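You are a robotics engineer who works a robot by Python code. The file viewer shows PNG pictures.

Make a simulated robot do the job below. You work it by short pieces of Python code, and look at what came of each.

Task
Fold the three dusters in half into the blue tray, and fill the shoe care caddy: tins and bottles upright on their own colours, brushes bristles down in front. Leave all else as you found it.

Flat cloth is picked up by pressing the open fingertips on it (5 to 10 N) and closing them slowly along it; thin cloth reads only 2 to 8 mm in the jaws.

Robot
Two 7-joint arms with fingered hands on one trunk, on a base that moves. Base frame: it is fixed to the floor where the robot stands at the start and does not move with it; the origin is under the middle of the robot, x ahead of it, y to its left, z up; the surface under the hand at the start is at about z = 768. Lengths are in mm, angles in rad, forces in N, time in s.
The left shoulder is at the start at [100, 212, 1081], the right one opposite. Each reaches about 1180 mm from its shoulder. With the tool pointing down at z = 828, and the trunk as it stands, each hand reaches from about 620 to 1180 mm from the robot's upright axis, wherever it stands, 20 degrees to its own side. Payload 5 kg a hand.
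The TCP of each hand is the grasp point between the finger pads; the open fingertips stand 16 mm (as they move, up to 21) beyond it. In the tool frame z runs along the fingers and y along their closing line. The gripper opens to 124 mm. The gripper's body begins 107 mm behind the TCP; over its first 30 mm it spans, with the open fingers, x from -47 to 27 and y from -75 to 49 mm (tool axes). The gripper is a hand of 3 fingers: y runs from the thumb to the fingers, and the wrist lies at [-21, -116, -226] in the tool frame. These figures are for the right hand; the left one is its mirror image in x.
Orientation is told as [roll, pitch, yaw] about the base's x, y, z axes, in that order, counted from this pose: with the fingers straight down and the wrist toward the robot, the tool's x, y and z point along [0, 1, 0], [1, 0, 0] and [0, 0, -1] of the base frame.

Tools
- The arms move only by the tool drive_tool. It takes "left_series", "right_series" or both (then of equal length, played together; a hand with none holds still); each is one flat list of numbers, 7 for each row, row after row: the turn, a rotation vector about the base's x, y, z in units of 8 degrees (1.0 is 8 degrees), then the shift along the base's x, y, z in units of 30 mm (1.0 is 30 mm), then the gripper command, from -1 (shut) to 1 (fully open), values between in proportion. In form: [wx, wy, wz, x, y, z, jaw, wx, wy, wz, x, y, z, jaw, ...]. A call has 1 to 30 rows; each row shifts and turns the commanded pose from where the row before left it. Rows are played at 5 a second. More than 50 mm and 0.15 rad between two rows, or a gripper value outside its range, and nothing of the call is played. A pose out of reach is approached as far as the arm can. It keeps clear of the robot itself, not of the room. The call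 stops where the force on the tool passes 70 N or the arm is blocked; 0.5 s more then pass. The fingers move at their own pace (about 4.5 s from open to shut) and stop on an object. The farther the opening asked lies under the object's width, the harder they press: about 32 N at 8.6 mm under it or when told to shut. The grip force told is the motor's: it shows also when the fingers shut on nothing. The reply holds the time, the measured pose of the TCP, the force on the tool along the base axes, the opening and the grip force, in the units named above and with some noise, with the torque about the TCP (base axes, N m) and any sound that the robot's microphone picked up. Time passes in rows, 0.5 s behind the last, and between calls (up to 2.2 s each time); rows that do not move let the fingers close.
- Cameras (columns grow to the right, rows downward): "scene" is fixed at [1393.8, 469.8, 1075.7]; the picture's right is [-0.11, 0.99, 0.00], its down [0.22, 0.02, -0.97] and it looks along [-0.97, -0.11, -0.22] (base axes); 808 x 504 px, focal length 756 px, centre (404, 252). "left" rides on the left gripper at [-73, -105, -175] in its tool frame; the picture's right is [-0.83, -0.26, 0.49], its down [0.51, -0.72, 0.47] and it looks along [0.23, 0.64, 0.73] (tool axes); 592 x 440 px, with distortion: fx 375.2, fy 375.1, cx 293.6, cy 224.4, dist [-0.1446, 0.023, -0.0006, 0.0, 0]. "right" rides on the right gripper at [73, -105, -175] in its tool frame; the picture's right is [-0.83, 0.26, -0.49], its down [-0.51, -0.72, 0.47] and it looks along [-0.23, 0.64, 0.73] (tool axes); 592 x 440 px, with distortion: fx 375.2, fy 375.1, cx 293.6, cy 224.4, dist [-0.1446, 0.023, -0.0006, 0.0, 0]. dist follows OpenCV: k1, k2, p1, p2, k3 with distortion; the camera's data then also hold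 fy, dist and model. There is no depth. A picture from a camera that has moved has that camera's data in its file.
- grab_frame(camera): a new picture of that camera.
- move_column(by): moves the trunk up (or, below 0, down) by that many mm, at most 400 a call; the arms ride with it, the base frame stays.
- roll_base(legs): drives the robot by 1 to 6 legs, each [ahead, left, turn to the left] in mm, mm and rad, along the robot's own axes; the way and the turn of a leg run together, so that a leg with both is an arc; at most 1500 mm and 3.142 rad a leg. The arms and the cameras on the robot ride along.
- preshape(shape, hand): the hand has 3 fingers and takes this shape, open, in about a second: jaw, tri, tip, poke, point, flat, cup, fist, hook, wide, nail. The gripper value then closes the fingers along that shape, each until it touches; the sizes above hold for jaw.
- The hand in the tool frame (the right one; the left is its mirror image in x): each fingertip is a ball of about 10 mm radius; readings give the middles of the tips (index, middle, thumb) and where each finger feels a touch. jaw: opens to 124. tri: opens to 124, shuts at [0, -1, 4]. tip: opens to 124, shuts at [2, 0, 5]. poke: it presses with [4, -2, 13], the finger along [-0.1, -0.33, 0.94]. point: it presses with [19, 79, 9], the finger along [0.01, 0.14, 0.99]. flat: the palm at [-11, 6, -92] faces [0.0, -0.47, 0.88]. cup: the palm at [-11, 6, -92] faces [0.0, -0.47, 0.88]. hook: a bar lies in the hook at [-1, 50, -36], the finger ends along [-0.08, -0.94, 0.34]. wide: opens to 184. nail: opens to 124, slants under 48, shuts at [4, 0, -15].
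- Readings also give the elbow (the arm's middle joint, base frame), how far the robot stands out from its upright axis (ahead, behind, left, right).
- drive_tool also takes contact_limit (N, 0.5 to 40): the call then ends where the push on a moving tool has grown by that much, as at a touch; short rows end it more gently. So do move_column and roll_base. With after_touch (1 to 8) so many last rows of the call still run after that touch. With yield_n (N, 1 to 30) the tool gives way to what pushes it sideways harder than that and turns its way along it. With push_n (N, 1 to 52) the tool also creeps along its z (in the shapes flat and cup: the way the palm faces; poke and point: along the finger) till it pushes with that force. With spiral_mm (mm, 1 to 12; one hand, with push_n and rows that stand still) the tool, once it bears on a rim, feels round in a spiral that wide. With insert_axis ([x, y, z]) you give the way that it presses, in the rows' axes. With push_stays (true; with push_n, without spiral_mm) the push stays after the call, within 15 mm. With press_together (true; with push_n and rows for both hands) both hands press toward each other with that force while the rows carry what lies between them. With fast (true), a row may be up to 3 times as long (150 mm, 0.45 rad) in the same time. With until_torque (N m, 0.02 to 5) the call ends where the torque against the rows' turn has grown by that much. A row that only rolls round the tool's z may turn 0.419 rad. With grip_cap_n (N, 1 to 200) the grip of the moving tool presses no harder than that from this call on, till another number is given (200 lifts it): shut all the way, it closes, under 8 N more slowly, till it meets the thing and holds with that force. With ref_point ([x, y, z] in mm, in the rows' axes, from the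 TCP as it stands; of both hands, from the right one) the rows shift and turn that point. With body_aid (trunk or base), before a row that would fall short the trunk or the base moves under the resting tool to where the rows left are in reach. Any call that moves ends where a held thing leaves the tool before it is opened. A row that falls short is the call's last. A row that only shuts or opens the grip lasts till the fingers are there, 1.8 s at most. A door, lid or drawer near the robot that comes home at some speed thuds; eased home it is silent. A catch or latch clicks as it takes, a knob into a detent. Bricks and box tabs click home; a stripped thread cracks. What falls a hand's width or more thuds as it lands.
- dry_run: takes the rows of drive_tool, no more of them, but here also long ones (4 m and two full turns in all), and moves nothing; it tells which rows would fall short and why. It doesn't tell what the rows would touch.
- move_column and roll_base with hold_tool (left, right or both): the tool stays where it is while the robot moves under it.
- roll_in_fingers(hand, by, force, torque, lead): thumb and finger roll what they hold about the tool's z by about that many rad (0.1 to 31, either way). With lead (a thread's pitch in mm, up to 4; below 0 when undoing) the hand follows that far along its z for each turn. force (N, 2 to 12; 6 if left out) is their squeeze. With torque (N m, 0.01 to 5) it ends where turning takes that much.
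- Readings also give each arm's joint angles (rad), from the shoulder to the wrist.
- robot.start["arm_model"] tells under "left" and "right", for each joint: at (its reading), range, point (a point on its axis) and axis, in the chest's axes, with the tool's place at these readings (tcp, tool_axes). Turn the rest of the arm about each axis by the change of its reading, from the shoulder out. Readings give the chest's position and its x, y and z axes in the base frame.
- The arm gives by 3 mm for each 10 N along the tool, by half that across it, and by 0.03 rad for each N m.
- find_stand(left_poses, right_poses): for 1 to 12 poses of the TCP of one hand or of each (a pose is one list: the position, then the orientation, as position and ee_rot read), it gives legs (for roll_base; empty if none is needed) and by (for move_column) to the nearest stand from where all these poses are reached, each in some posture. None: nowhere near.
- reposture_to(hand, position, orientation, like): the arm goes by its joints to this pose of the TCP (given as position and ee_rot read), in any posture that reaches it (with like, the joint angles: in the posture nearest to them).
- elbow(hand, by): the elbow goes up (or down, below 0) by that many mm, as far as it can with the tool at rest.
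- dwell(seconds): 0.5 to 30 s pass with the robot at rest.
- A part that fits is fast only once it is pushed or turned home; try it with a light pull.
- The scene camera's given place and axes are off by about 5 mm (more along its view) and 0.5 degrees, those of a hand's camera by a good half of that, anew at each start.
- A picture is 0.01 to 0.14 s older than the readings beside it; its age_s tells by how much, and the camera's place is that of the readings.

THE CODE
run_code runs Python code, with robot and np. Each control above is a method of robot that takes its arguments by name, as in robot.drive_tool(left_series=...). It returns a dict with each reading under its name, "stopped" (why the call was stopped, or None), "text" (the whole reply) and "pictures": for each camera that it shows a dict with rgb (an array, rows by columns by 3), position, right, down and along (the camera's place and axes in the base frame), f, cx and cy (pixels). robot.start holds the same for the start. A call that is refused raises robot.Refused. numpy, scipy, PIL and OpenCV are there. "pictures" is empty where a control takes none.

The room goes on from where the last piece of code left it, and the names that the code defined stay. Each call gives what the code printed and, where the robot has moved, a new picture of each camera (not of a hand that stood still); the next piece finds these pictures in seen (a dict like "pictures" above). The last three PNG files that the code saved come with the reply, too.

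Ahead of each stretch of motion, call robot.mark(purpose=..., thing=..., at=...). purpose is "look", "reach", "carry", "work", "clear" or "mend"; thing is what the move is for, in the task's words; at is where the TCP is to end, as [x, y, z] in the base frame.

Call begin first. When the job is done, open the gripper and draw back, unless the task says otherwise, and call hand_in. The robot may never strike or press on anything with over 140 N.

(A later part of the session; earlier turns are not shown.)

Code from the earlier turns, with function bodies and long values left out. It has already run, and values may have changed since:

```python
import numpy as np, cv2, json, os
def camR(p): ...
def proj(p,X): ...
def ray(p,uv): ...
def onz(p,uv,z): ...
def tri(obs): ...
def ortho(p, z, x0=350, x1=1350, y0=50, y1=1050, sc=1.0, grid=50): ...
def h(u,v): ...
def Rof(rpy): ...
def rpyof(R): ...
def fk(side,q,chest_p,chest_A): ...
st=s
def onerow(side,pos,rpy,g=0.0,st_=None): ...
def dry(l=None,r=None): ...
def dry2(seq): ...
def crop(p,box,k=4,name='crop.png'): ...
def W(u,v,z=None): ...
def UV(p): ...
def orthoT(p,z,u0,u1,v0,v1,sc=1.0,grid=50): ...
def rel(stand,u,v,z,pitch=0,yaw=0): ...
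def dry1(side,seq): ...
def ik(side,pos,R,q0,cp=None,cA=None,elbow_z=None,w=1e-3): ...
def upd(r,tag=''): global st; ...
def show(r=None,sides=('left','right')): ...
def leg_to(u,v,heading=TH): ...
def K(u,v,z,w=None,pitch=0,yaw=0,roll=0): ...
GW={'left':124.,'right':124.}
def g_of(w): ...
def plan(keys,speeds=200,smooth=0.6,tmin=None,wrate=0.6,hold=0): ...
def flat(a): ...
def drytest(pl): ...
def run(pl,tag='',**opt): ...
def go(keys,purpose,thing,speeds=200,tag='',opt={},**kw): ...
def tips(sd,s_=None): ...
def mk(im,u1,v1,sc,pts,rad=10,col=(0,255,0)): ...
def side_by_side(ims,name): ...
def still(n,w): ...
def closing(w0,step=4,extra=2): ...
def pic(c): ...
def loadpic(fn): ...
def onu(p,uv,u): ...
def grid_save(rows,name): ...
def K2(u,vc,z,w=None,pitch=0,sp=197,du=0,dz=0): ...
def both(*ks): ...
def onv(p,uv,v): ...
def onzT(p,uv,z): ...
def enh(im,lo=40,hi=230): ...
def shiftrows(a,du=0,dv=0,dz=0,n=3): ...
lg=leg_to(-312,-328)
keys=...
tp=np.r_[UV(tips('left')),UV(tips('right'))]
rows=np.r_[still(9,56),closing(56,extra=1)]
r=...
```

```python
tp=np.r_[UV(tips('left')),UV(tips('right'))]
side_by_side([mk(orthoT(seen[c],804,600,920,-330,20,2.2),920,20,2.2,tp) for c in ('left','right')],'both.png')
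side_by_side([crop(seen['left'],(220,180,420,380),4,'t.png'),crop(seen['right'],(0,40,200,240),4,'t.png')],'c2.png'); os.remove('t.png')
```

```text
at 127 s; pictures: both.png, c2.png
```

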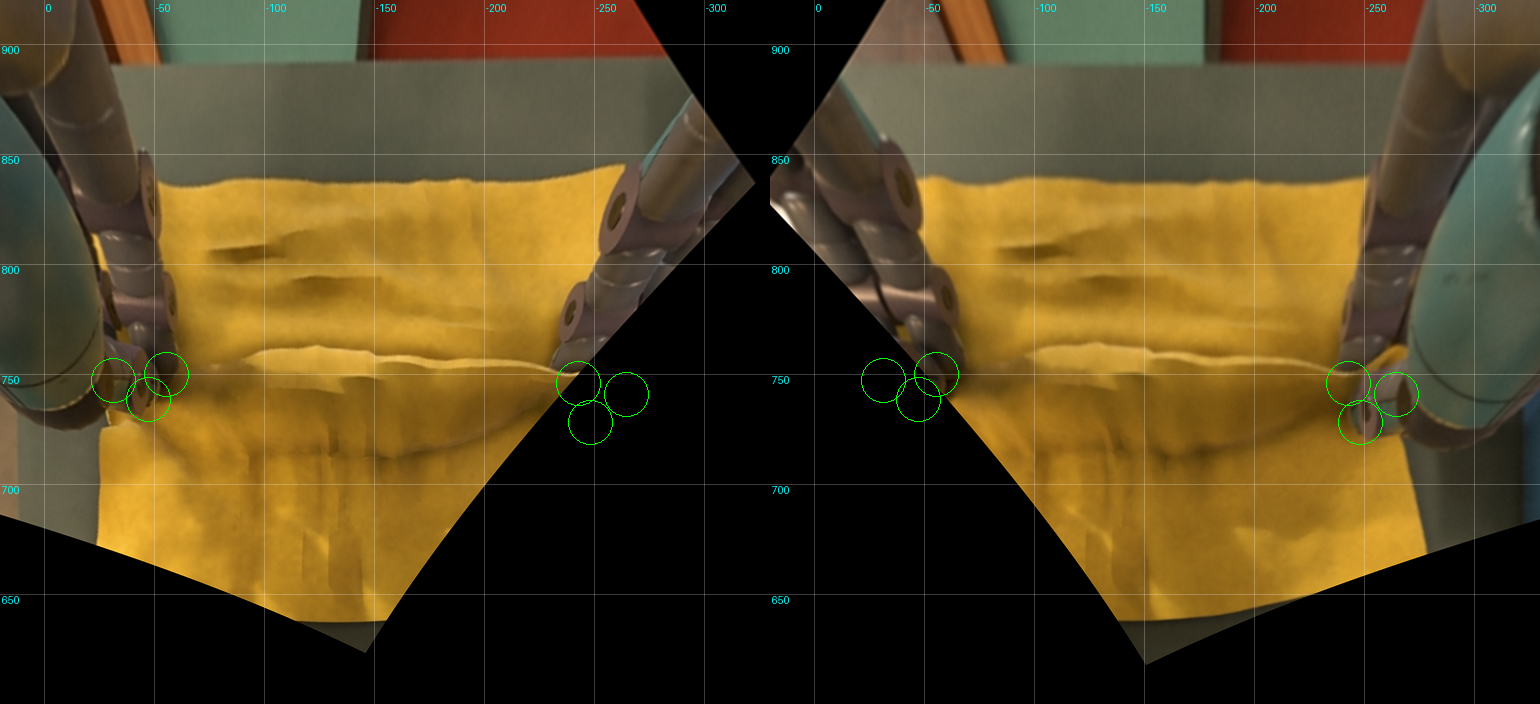

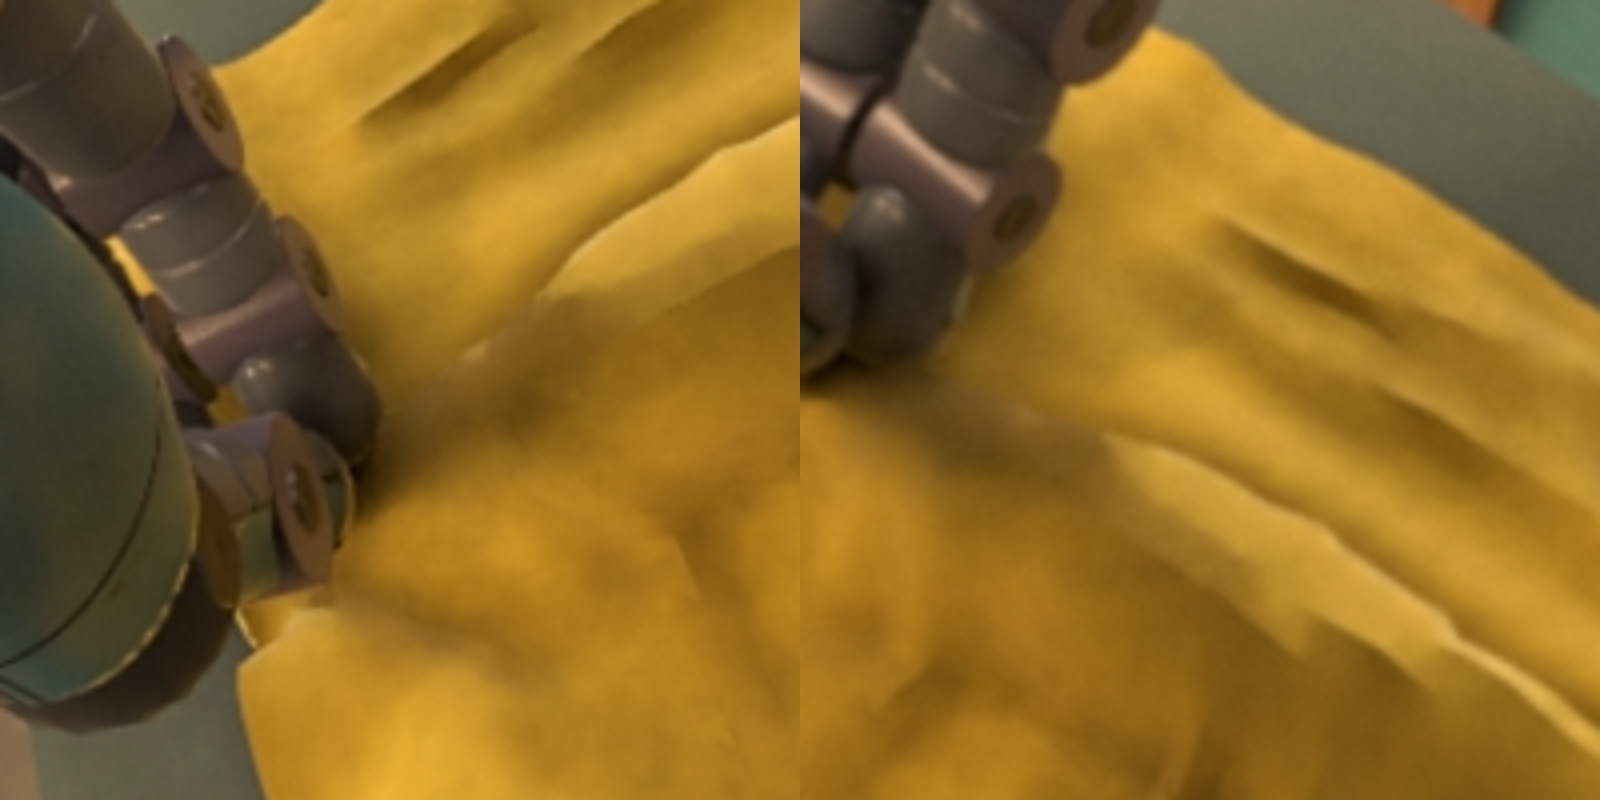

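```python
r=go({'left':[K(740,-48,856,0)],'right':[K(735,-249,864,0)]},'work','yellow duster',speeds=[45])
show(r)
```

```text
t 128.9 stopped stopped in row 9 (left hand): the held thing left the tool; the commanded pose is now the measured one base [197.1, 476.4, 0.092] chest [281.8, 483.6, 1092.6]
  left uvz [740.  -48.2] 849.7 rpy [-0.002  0.007  0.   ] F [-0.1, 0.1, 0.0] w 0.0 grip 32.4
     q [2.014, 0.546, -1.152, 0.986, 1.011, -1.145, 0.414] elbow uvz [207. 105.] 1013.9 tips [[-9.9, 9.7, 4.3], [16.1, 3.0, 1.3], [0.1, 0.2, -0.6]]
  right uvz [ 735.5 -250.7] 858.8 rpy [0.    0.005 0.001] F [0.0, 0.2, -0.2] w 0.3 grip 32.1
     q [2.157, 0.063, -1.429, 0.787, 0.997, -1.159, 0.794] elbow uvz [ 265. -534.] 1062.0 tips [[8.1, 11.7, 5.7], [-15.8, 7.1, 2.6], [-0.7, -3.8, 0.8]]
at 129 s; pictures: scene, right, left
```

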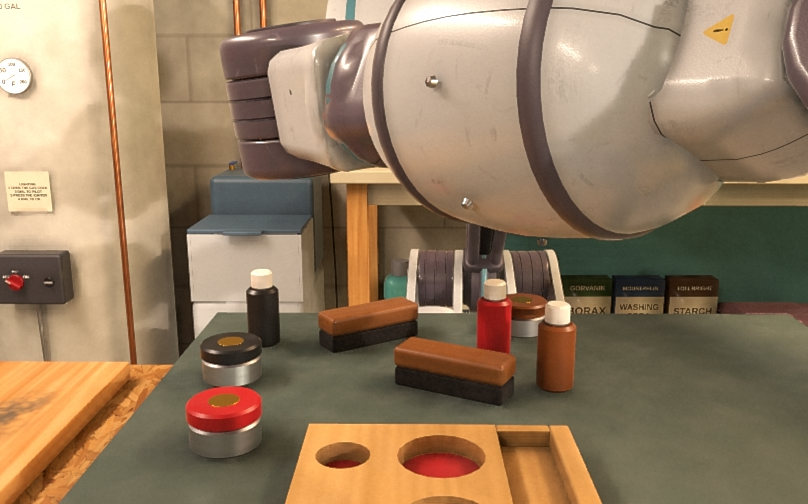

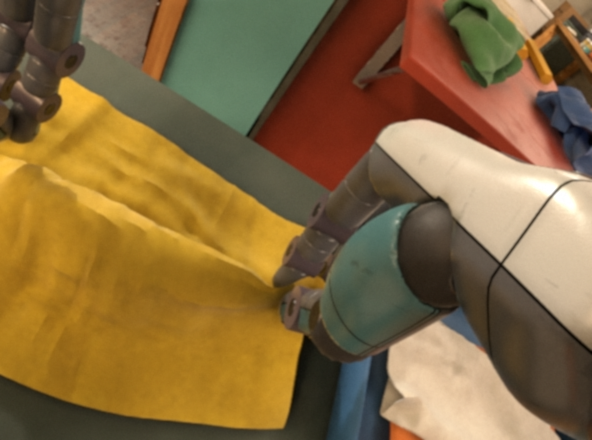

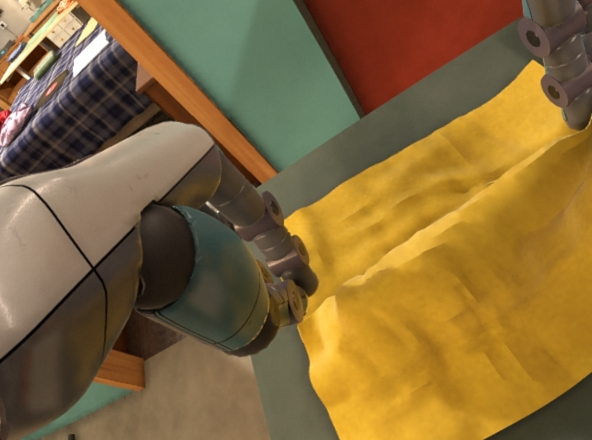

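```python
tp=np.r_[UV(tips('left')),UV(tips('right'))]
side_by_side([mk(orthoT(seen[c],804,600,920,-330,20,2.2),920,20,2.2,tp) for c in ('left','right')],'both.png')
side_by_side([crop(seen['left'],(240,200,440,440),4,'t.png'),crop(seen['right'],(0,60,200,300),4,'t.png')],'c2.png'); os.remove('t.png')
```

```text
at 129 s; pictures: both.png, c2.png
```

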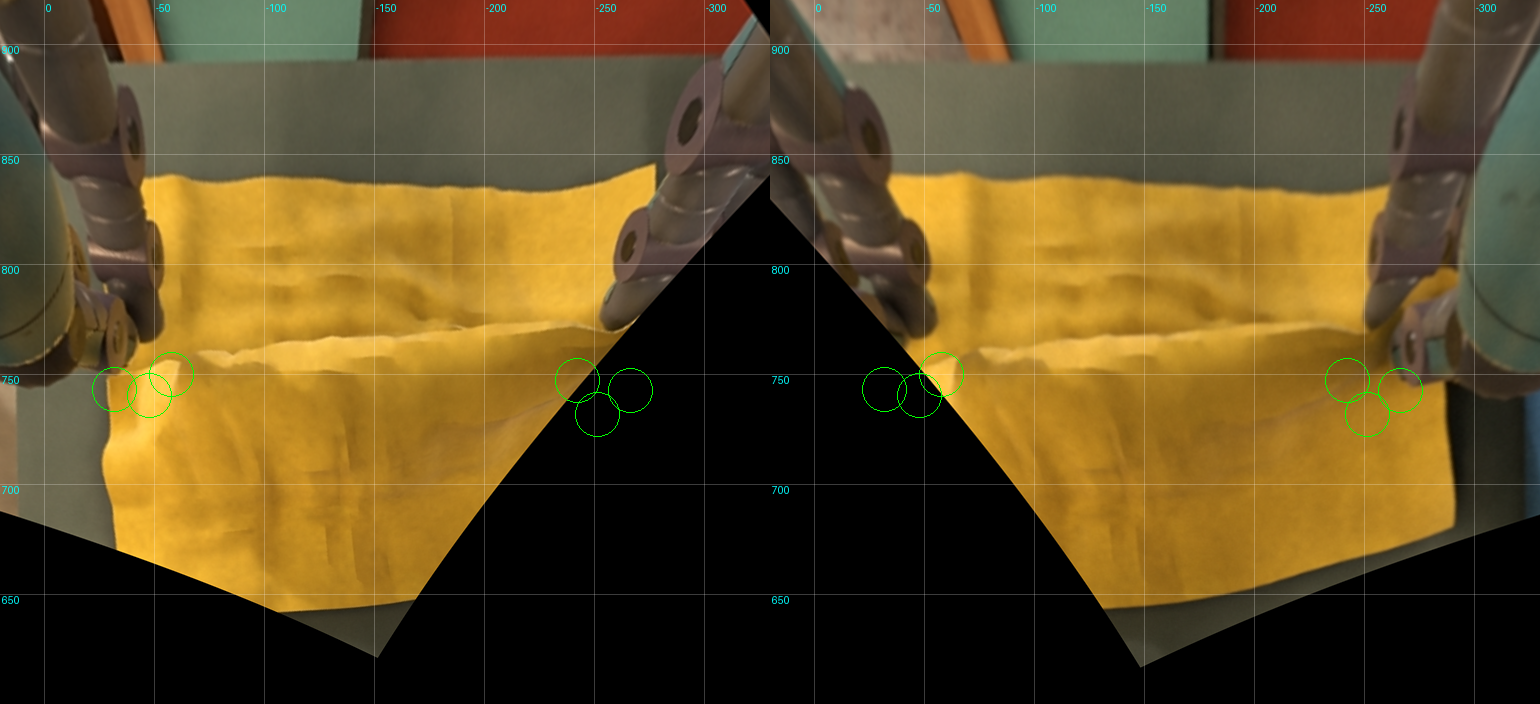

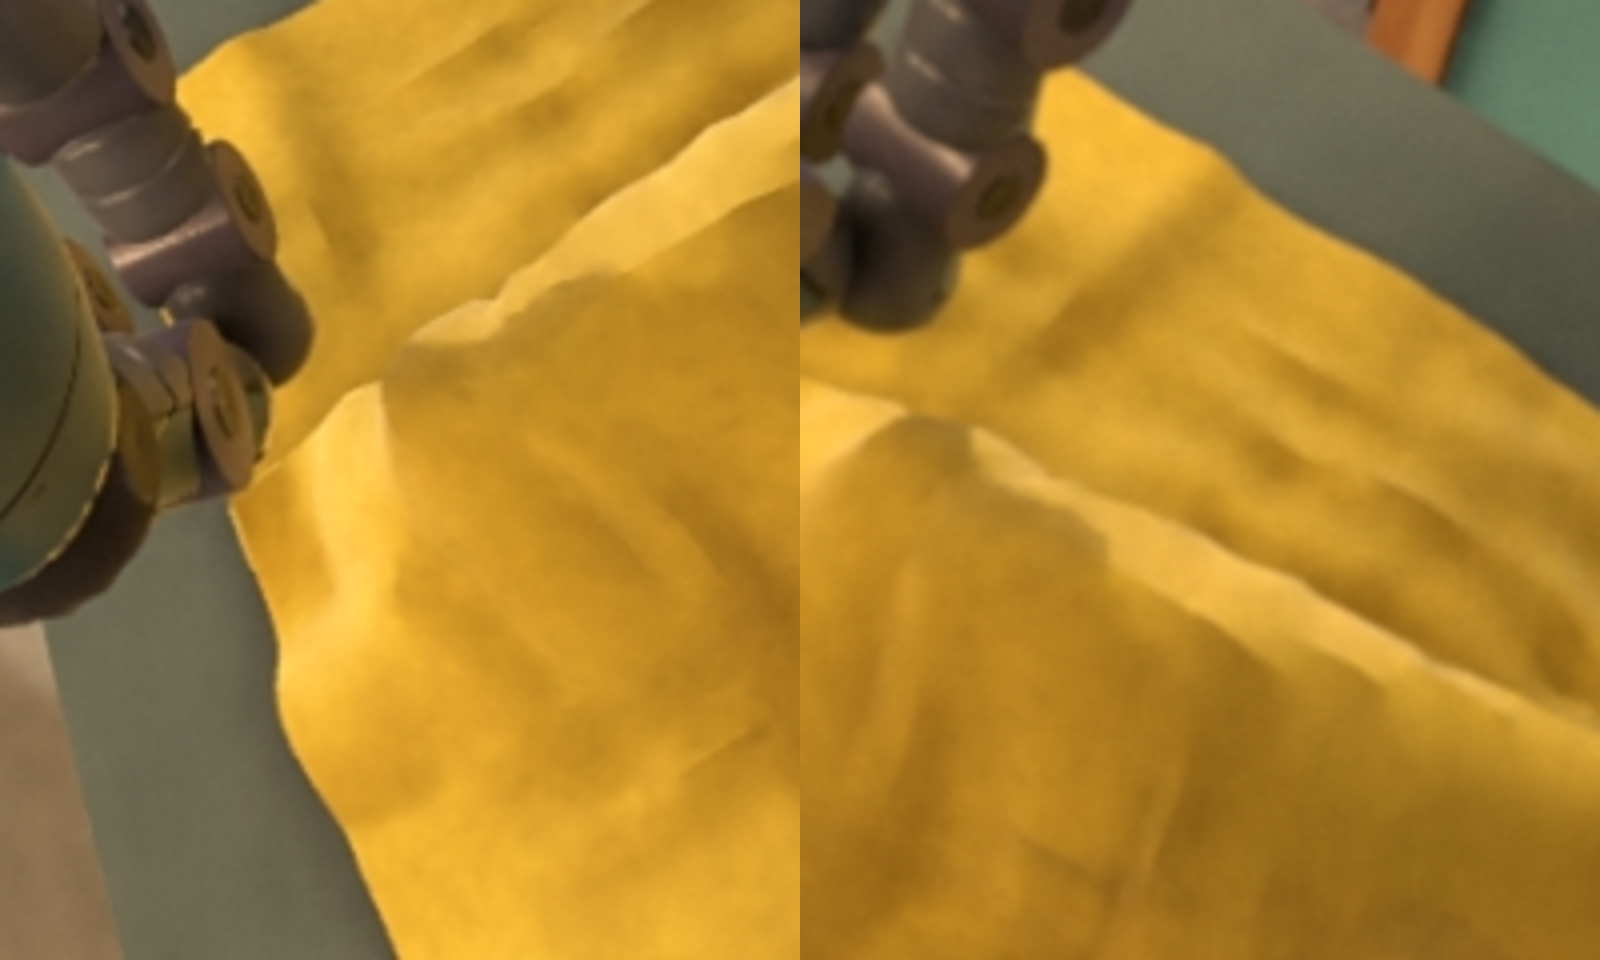

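```python
GW['left']=0
r=go({'left':[K(739,-54,846,32),K(738.5,-55,823,32)]},'mend','yellow duster',speeds=[20,40],tmin=[1.1,0.5],smooth=0.4)
r=run({'left':np.r_[still(3,32),closing(32,extra=1)]},push_n=4)
show(r,['left'])
Pr=pic('right'); Pl=pic('left')
side_by_side([crop(Pl,(220,180,420,380),4,'t.png'),crop(Pr,(0,80,200,280),4,'t.png')],'c2.png'); os.remove('t.png')
```

```text
t 137.0 stopped None base [197.1, 476.4, 0.09] chest [281.1, 483.3, 1092.6]
  left uvz [738.4 -54.1] 819.8 rpy [-0.002 -0.004  0.003] F [0.5, 0.1, 5.3] w 5.7 grip 32.0
     q [1.972, 0.546, -1.15, 1.004, 0.979, -1.108, 0.44] elbow uvz [204. 105.] 996.2 tips [[-9.0, 12.9, 4.6], [16.5, 10.0, 3.4], [-1.1, -7.1, 1.7]]
   left_mean force [0.46, 0.28, 3.39]
   right_mean force [-0.2, 0.25, -0.2]
at 137 s; pictures: scene, left, c2.png
```

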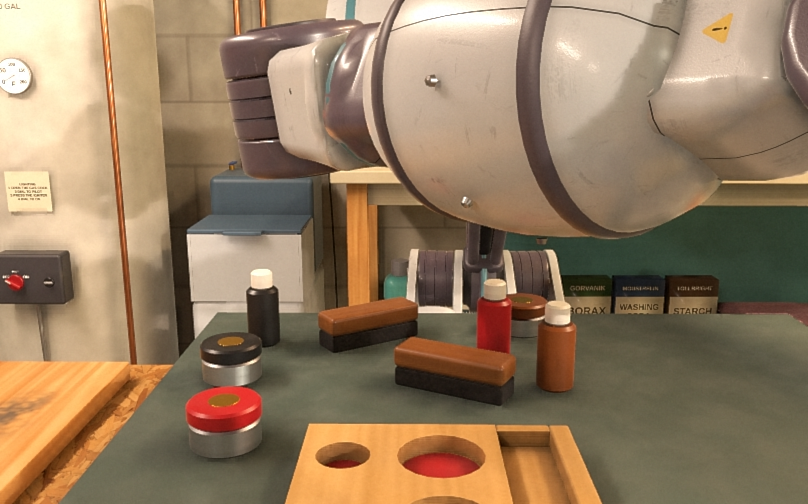

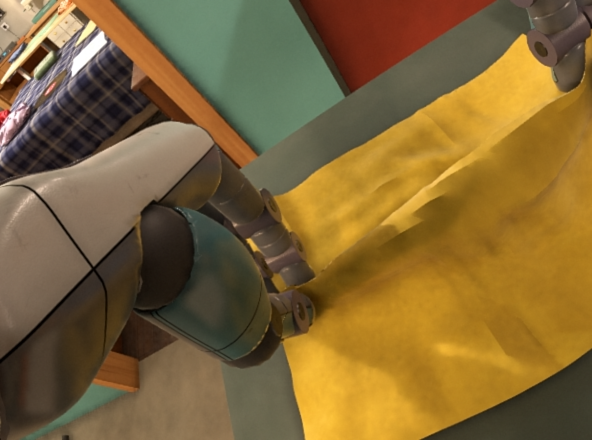

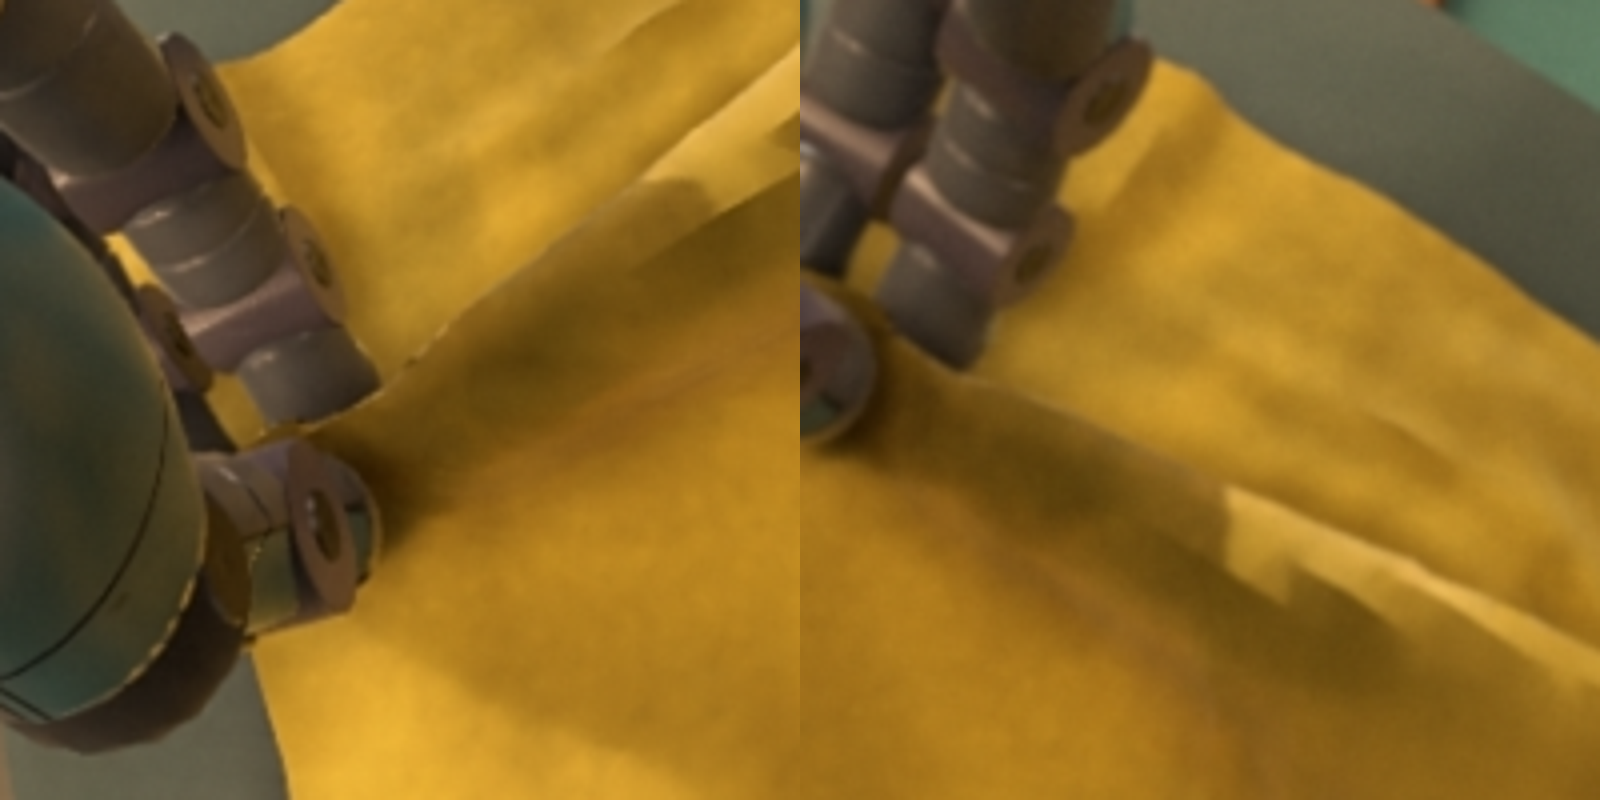

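```python
r=go({'left':[K(738,-54,880,0)],'right':[K(737,-251,880,0)]},'work','yellow duster',speeds=[50])
show(r)
Pr=pic('right'); Pl=pic('left')
tp=np.r_[UV(tips('left')),UV(tips('right'))]
side_by_side([mk(orthoT(p,805,600,920,-330,20,2.2),920,20,2.2,tp) for p in (Pl,Pr)],'both.png')
```

```text
t 140.1 stopped None base [197.1, 476.4, 0.092] chest [281.9, 483.5, 1092.7]
  left uvz [737.9 -54.1] 876.9 rpy [-0.002 -0.002  0.001] F [-0.2, -0.4, -0.2] w 0.0 grip 32.2
     q [2.026, 0.545, -1.119, 1.011, 0.991, -1.187, 0.421] elbow uvz [208. 104.] 1020.0 tips [[-13.0, 9.2, 5.2], [16.1, 8.8, 4.7], [2.3, -3.4, 1.4]]
  right uvz [ 737.3 -249.7] 879.4 rpy [0.    0.007 0.001] F [-0.1, 0.4, -0.1] w 0.3 grip 32.2
     q [2.176, 0.054, -1.412, 0.77, 1.004, -1.178, 0.775] elbow uvz [ 264. -530.] 1072.0 tips [[8.1, 11.7, 5.7], [-15.8, 7.1, 2.6], [-0.7, -3.8, 0.8]]
at 140 s; pictures: scene, right, left, both.png
```

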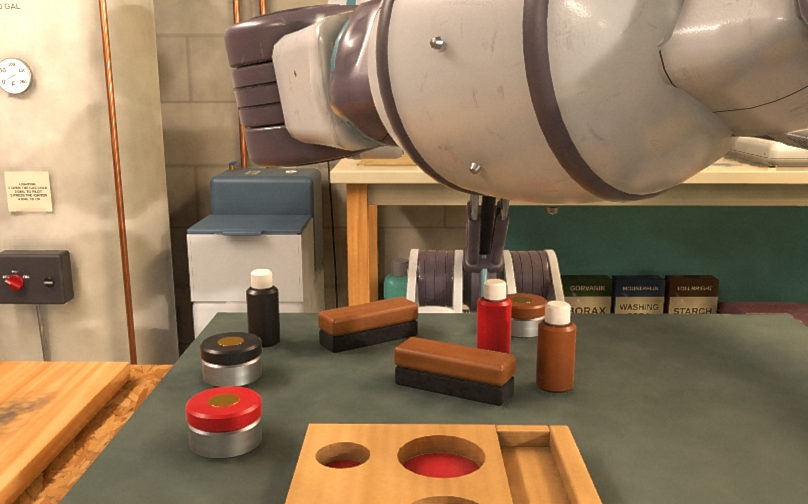

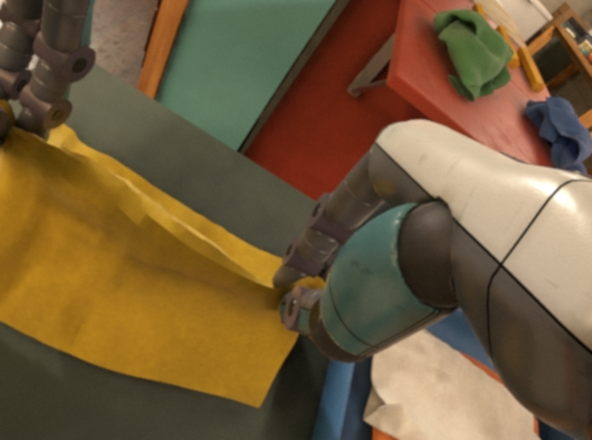

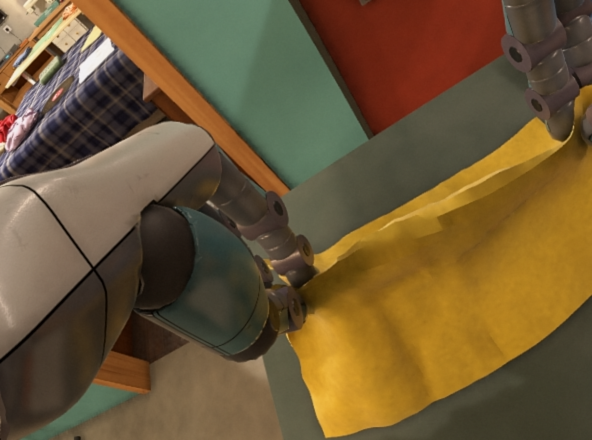

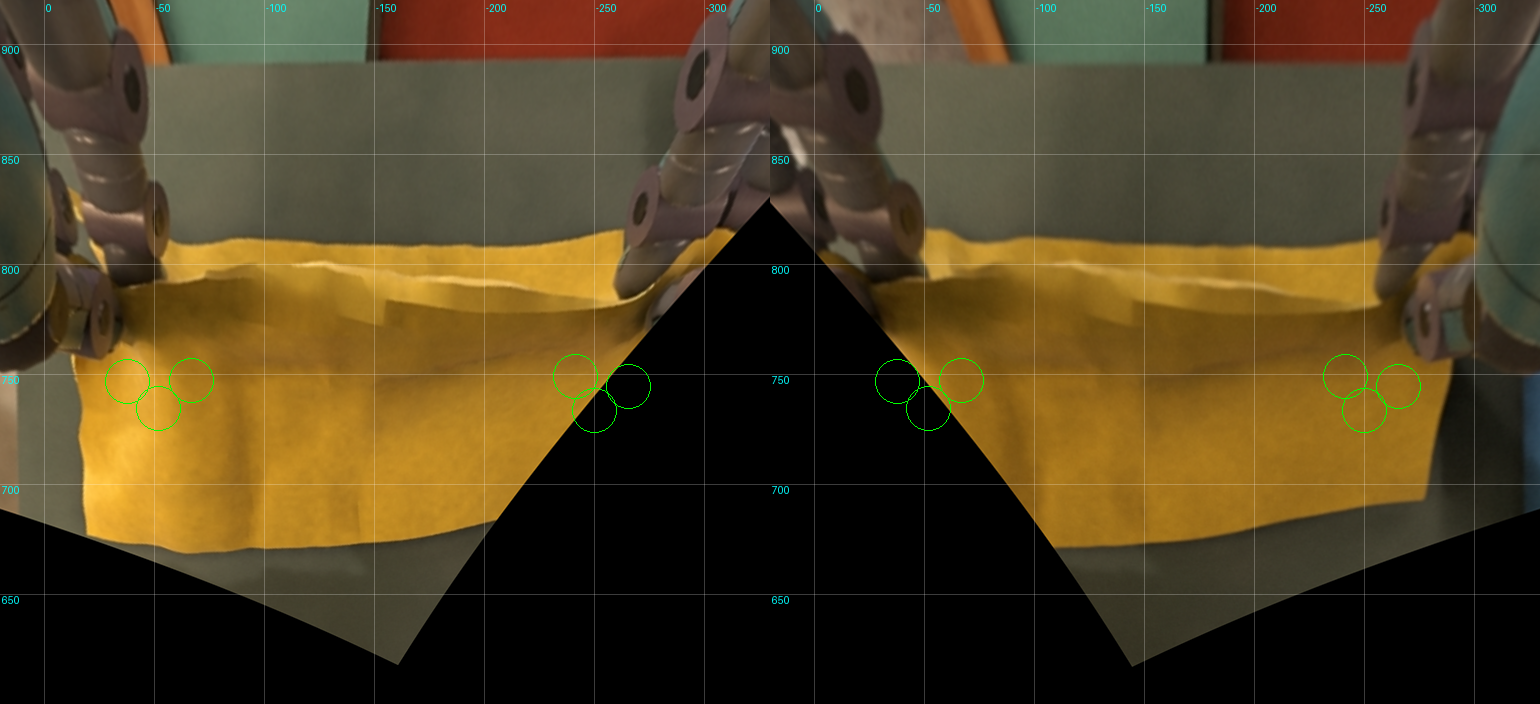

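```python
r=go(both(K2(742,-158,985,0,-.2,sp=197),K2(790,-440,988,0,-.42,sp=197),K2(826,-484,958,0,-.44,sp=197)),'carry','yellow duster',speeds=[90,150,90],smooth=0.8)
show(r)
```

```text
t 145.2 stopped None base [197.1, 476.4, 0.092] chest [282.1, 483.6, 1092.5]
  left uvz [ 825.4 -384.6] 957.6 rpy [ 0.007 -0.431 -0.003] F [-0.2, -1.1, -0.1] w 0.0 grip 31.7
     q [2.112, 0.07, -1.215, 0.792, 0.496, -0.941, 0.869] elbow uvz [ 265. -116.] 1047.1 tips [[-8.4, 9.4, 5.3], [17.6, 8.5, 5.2], [4.7, -2.0, 0.8]]
  right uvz [ 826.1 -582.2] 958.2 rpy [ 0.004 -0.445 -0.003] F [-0.5, 1.3, 0.2] w 0.0 grip 32.4
     q [2.173, 0.55, -1.415, 1.0, 0.86, -0.719, 0.703] elbow uvz [ 212. -759.] 1072.1 tips [[8.1, 11.7, 5.7], [-15.8, 7.1, 2.6], [-0.7, -3.8, 0.8]]
at 145 s; pictures: scene, right, left
```

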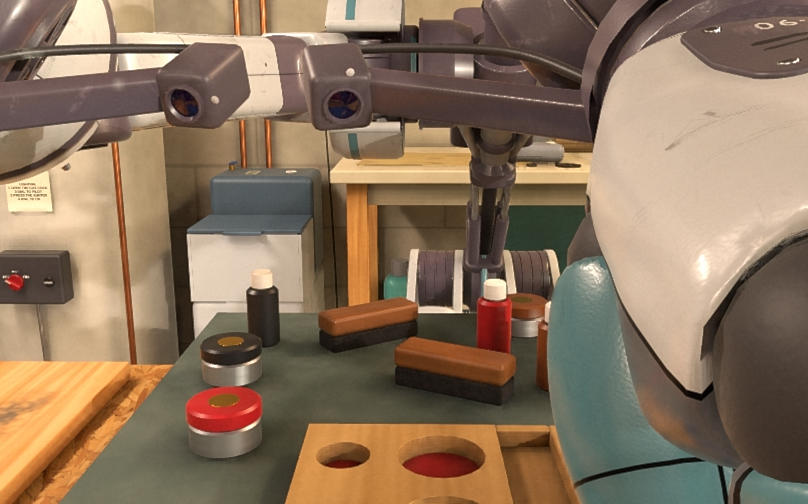

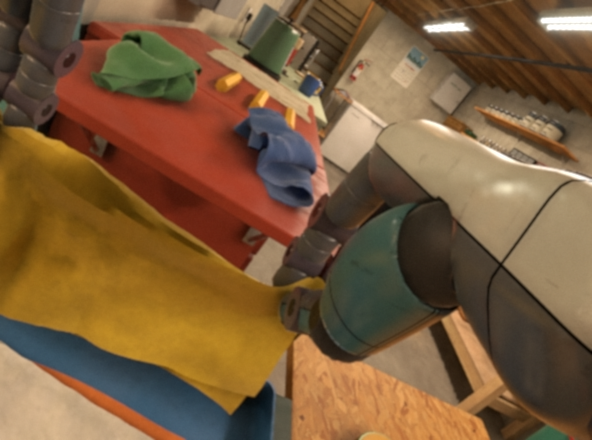

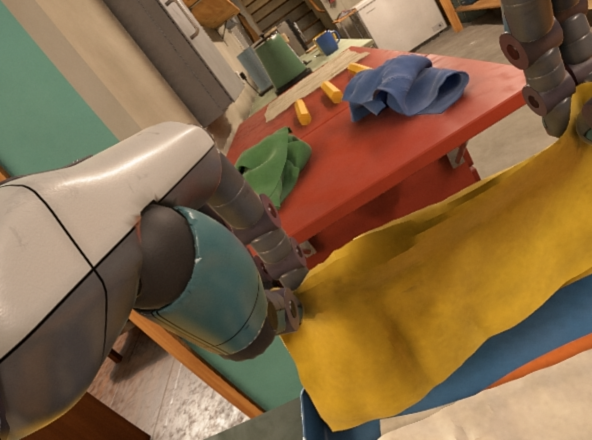

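```python
for c,q in (('left',(333,432)),('left',(400,412)),('left',(490,338)),('right',(230,414)),('right',(254,398)),('right',(150,368)),('right',(60,332))):
    print(c,q,[tuple(float(x) for x in onu(seen[c],q,u)[1:]) for u in (810,825,840,855)])
```

```text
left (333, 432) [(-350.0, 855.4), (-339.4, 834.1), (-328.8, 812.8), (-318.1, 791.5)]
left (400, 412) [(-397.4, 846.0), (-391.4, 823.8), (-385.4, 801.6), (-379.4, 779.4)]
left (490, 338) [(-471.8, 874.2), (-473.1, 854.8), (-474.4, 835.3), (-475.7, 815.8)]
right (230, 414) [(-592.6, 865.8), (-600.7, 845.7), (-608.8, 825.6), (-616.9, 805.5)]
right (254, 398) [(-597.0, 889.9), (-605.5, 872.1), (-614.0, 854.4), (-622.5, 836.6)]
right (150, 368) [(-531.6, 874.7), (-533.8, 855.5), (-536.0, 836.3), (-538.1, 817.0)]
right (60, 332) [(-474.0, 866.9), (-470.6, 846.9), (-467.1, 826.9), (-463.7, 806.9)]
at 145 s; pictures: none, as the robot has not moved
```

```python
r=go(both(K2(845,-484,932,0,-.46,sp=195),K2(844,-484,914,0,-.46,sp=195),K2(792,-484,873,0,-.54,sp=195),K2(738,-484,842,0,-.6,sp=195)),'carry','yellow duster',speeds=[70,50,70,60],smooth=0.6)
show(r)
```

```text
t 149.3 stopped None base [197.1, 476.4, 0.092] chest [281.9, 483.5, 1092.7]
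  left uvz [ 738.4 -386.9] 842.2 rpy [-0.004 -0.606  0.001] F [0.0, -0.3, 0.1] w 0.0 grip 31.8
     q [1.88, 0.269, -1.297, 1.286, 0.075, -1.026, 1.271] elbow uvz [235. -22.] 939.0 tips [[-8.4, 9.4, 5.3], [17.6, 8.5, 5.2], [4.7, -2.0, 0.8]]
  right uvz [ 737.6 -581.9] 842.1 rpy [-0.007 -0.602  0.001] F [-0.3, 0.7, 0.2] w 0.0 grip 31.3
     q [1.89, 0.754, -1.326, 1.433, 0.265, -0.719, 1.183] elbow uvz [ 142. -841.] 972.9 tips [[8.1, 11.7, 5.7], [-15.8, 7.1, 2.6], [-0.7, -3.8, 0.8]]
at 149 s; pictures: scene, right, left
```

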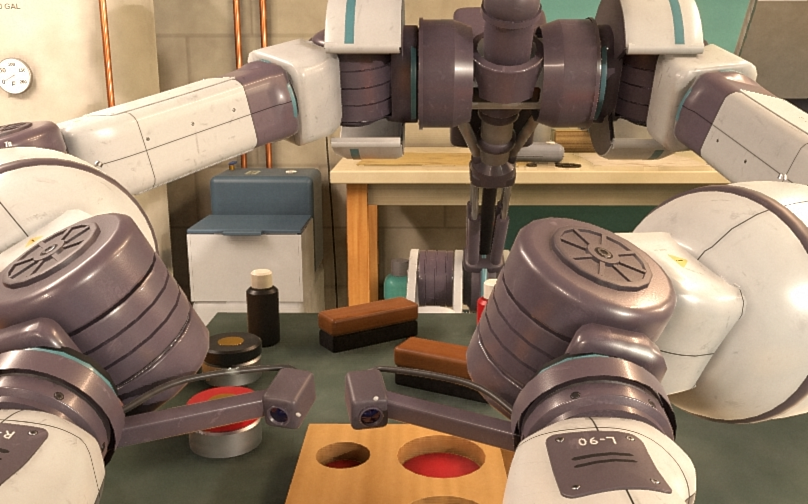

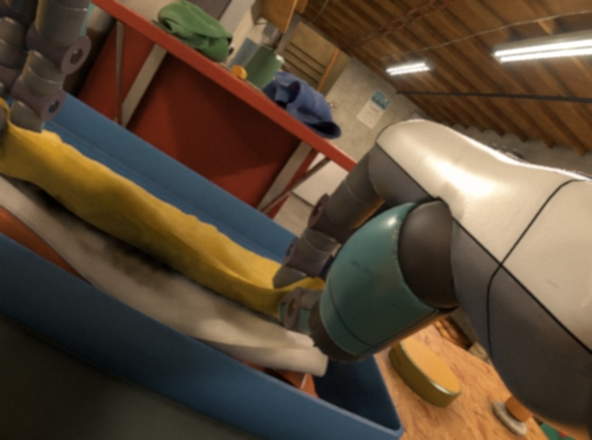

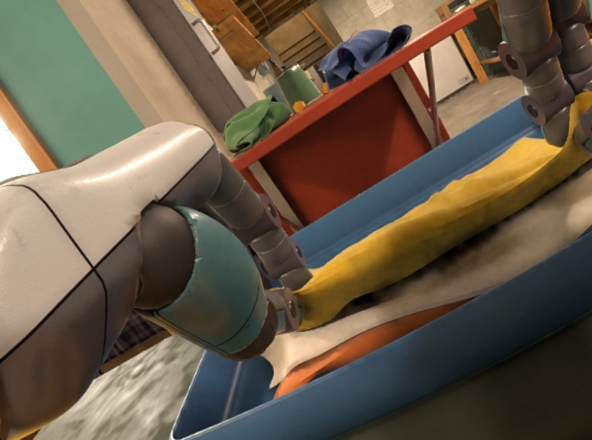

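```python
r=go(both(K2(731,-484,848,26,-.6,sp=196),K2(717,-484,859,26,-.58,sp=198),K2(700,-484,884,26,-.45,sp=202),K2(688,-478,940,44,-.1,sp=218)),'clear','yellow duster',speeds=[30,35,70,110],tmin=[1.3,.5,.3,.3],smooth=0.5)
show(r)
Pl=pic('left'); Pr=pic('right')
grid_save([[orthoT(p,820,660,900,-660,-300,3.5,grid=50)] for p in (Pl,Pr)],'both.png')
```

```text
t 153.8 stopped None base [197.1, 476.4, 0.092] chest [281.7, 483.6, 1093.6]
  left uvz [ 687.7 -369.3] 940.8 rpy [ 0.003 -0.099 -0.004] F [-0.3, -0.2, 0.0] w 42.4 grip 0.2
     q [2.079, 0.234, -1.173, 1.19, 0.742, -1.374, 0.862] elbow uvz [257. -37.] 1036.0 tips [[-9.4, 30.9, 4.6], [16.0, 32.8, 4.9], [0.2, -33.0, 3.8]]
  right uvz [ 688.  -586.5] 939.8 rpy [ 0.005 -0.096  0.001] F [-0.2, 0.1, -0.1] w 44.0 grip 0.1
     q [2.194, 0.71, -1.393, 1.314, 1.087, -1.122, 0.663] elbow uvz [ 170. -825.] 1084.0 tips [[9.1, 31.9, 4.7], [-15.7, 32.0, 5.5], [-0.2, -32.9, 3.1]]
at 154 s; pictures: scene, right, left, both.png
```

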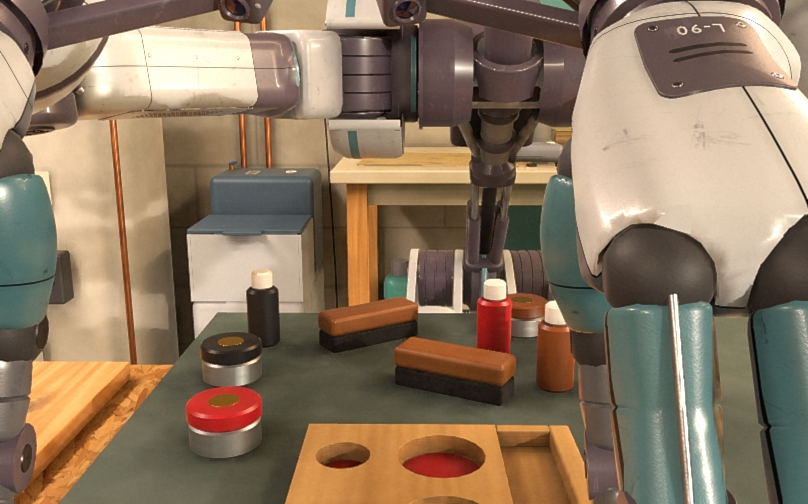

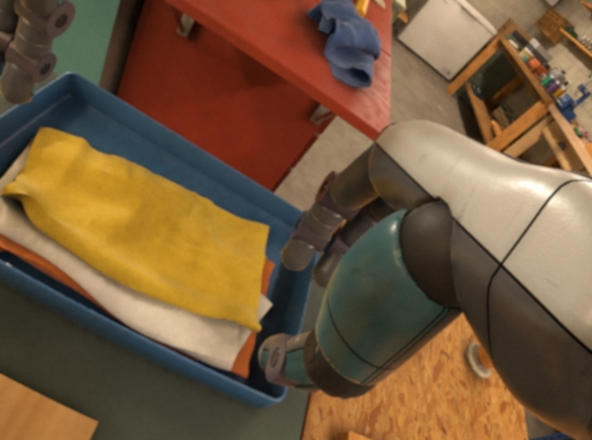

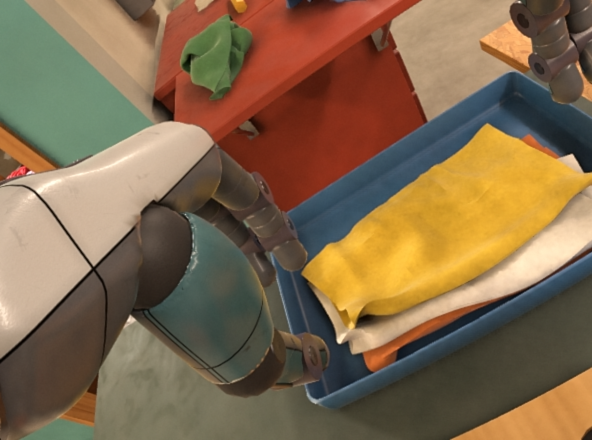

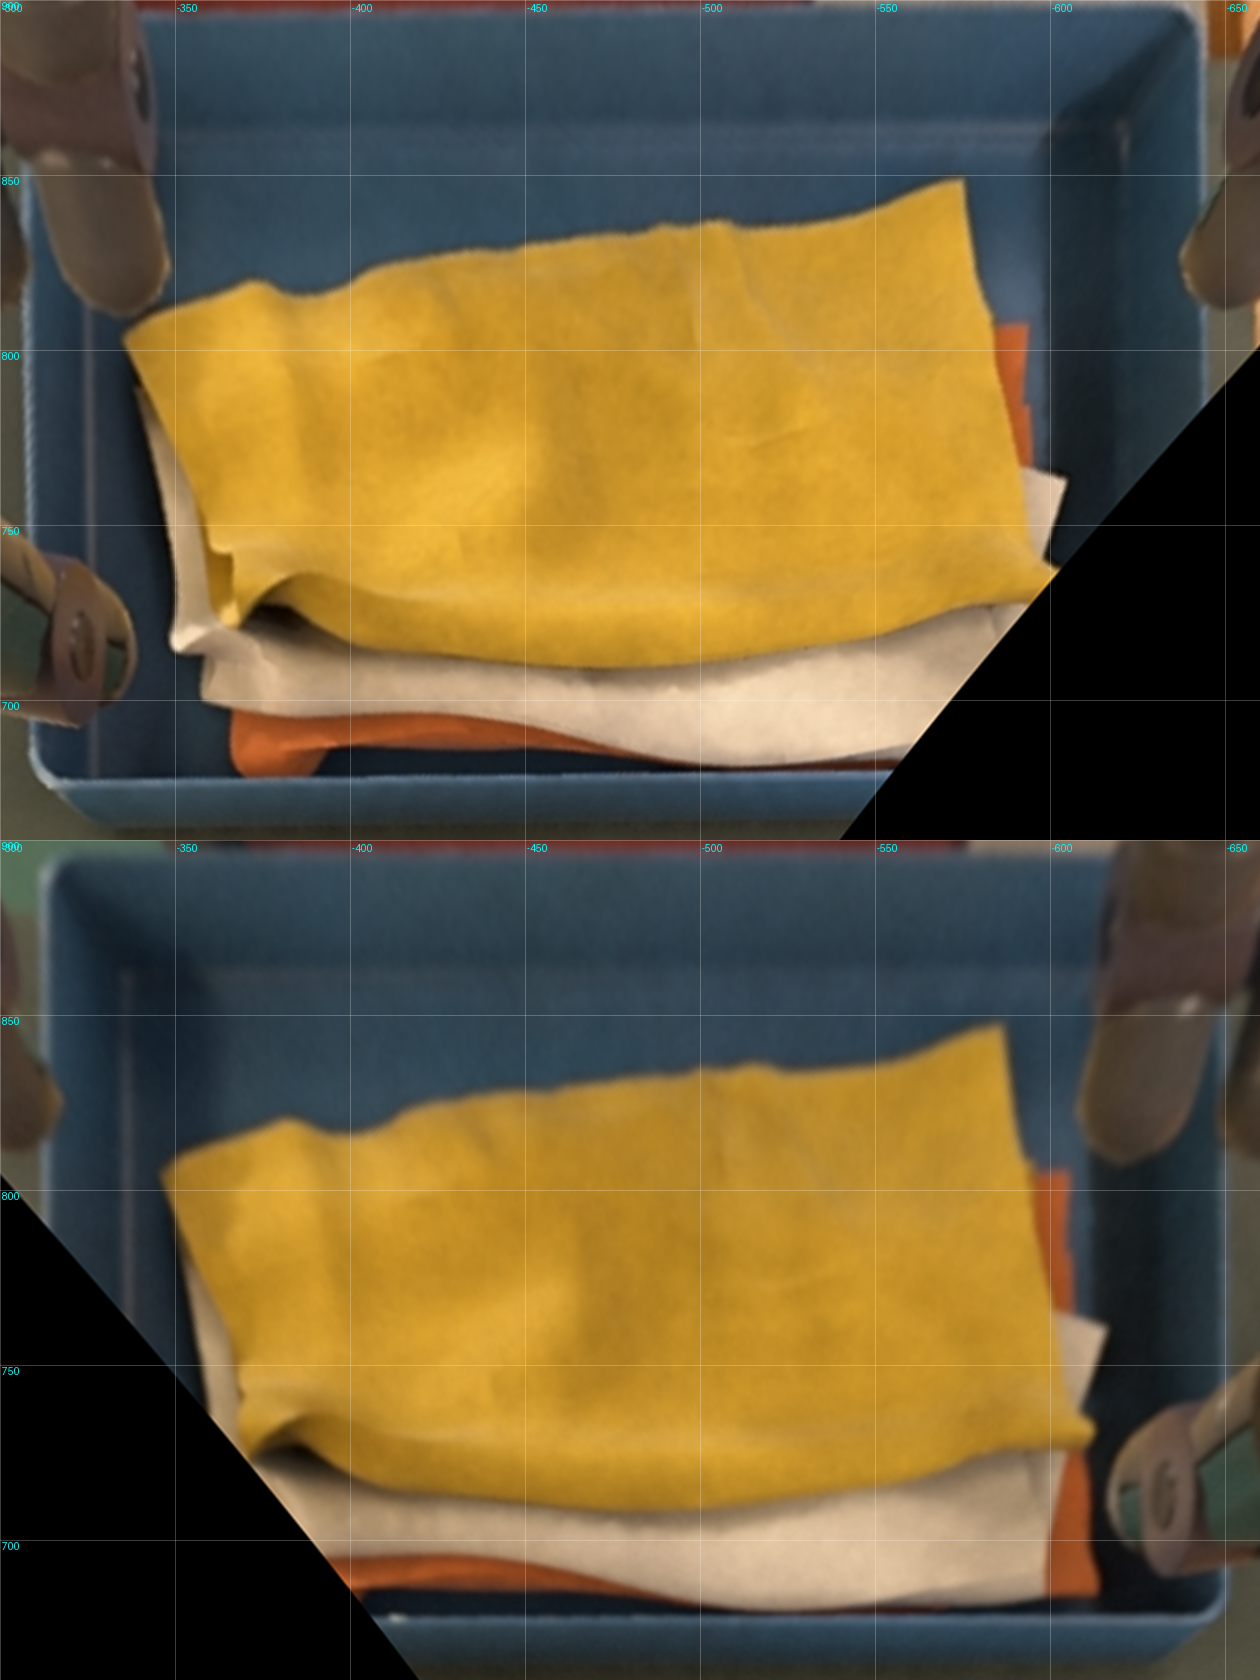

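```python
lg=leg_to(-476,-335); print(lg)
robot.mark(purpose='reach',thing='black tin',at=flat(W(203,-620,828)))
r=upd(robot.roll_base(legs=[lg])); print(UV(st['robot x, y, heading'][:2]),r['stopped'],r['time_s']); show(r)
```

```text
[-160.48039539006552, -8.277037449599352, -0.0020000000000000018]
[-468.4198482  -334.05109761] None 155.8
t 155.8 stopped None base [45.5, 455.2, 0.084] chest [125.5, 461.8, 1093.6]
  left uvz [ 529.9 -381.2] 940.0 rpy [ 0.003 -0.099 -0.01 ] F [0.1, -0.3, 0.0] w 42.4 grip 0.2
     q [2.079, 0.236, -1.173, 1.192, 0.74, -1.374, 0.862] elbow uvz [100. -47.] 1036.1 tips [[-9.4, 30.9, 4.6], [16.0, 32.8, 4.9], [0.2, -33.0, 3.8]]
  right uvz [ 528.8 -599.1] 939.2 rpy [ 0.003 -0.096 -0.004] F [0.2, -0.1, -0.2] w 44.0 grip 0.1
     q [2.194, 0.71, -1.393, 1.314, 1.086, -1.122, 0.665] elbow uvz [  10. -834.] 1083.1 tips [[9.1, 31.9, 4.7], [-15.7, 32.0, 5.5], [-0.2, -32.9, 3.1]]
at 156 s; pictures: scene, right, left
```

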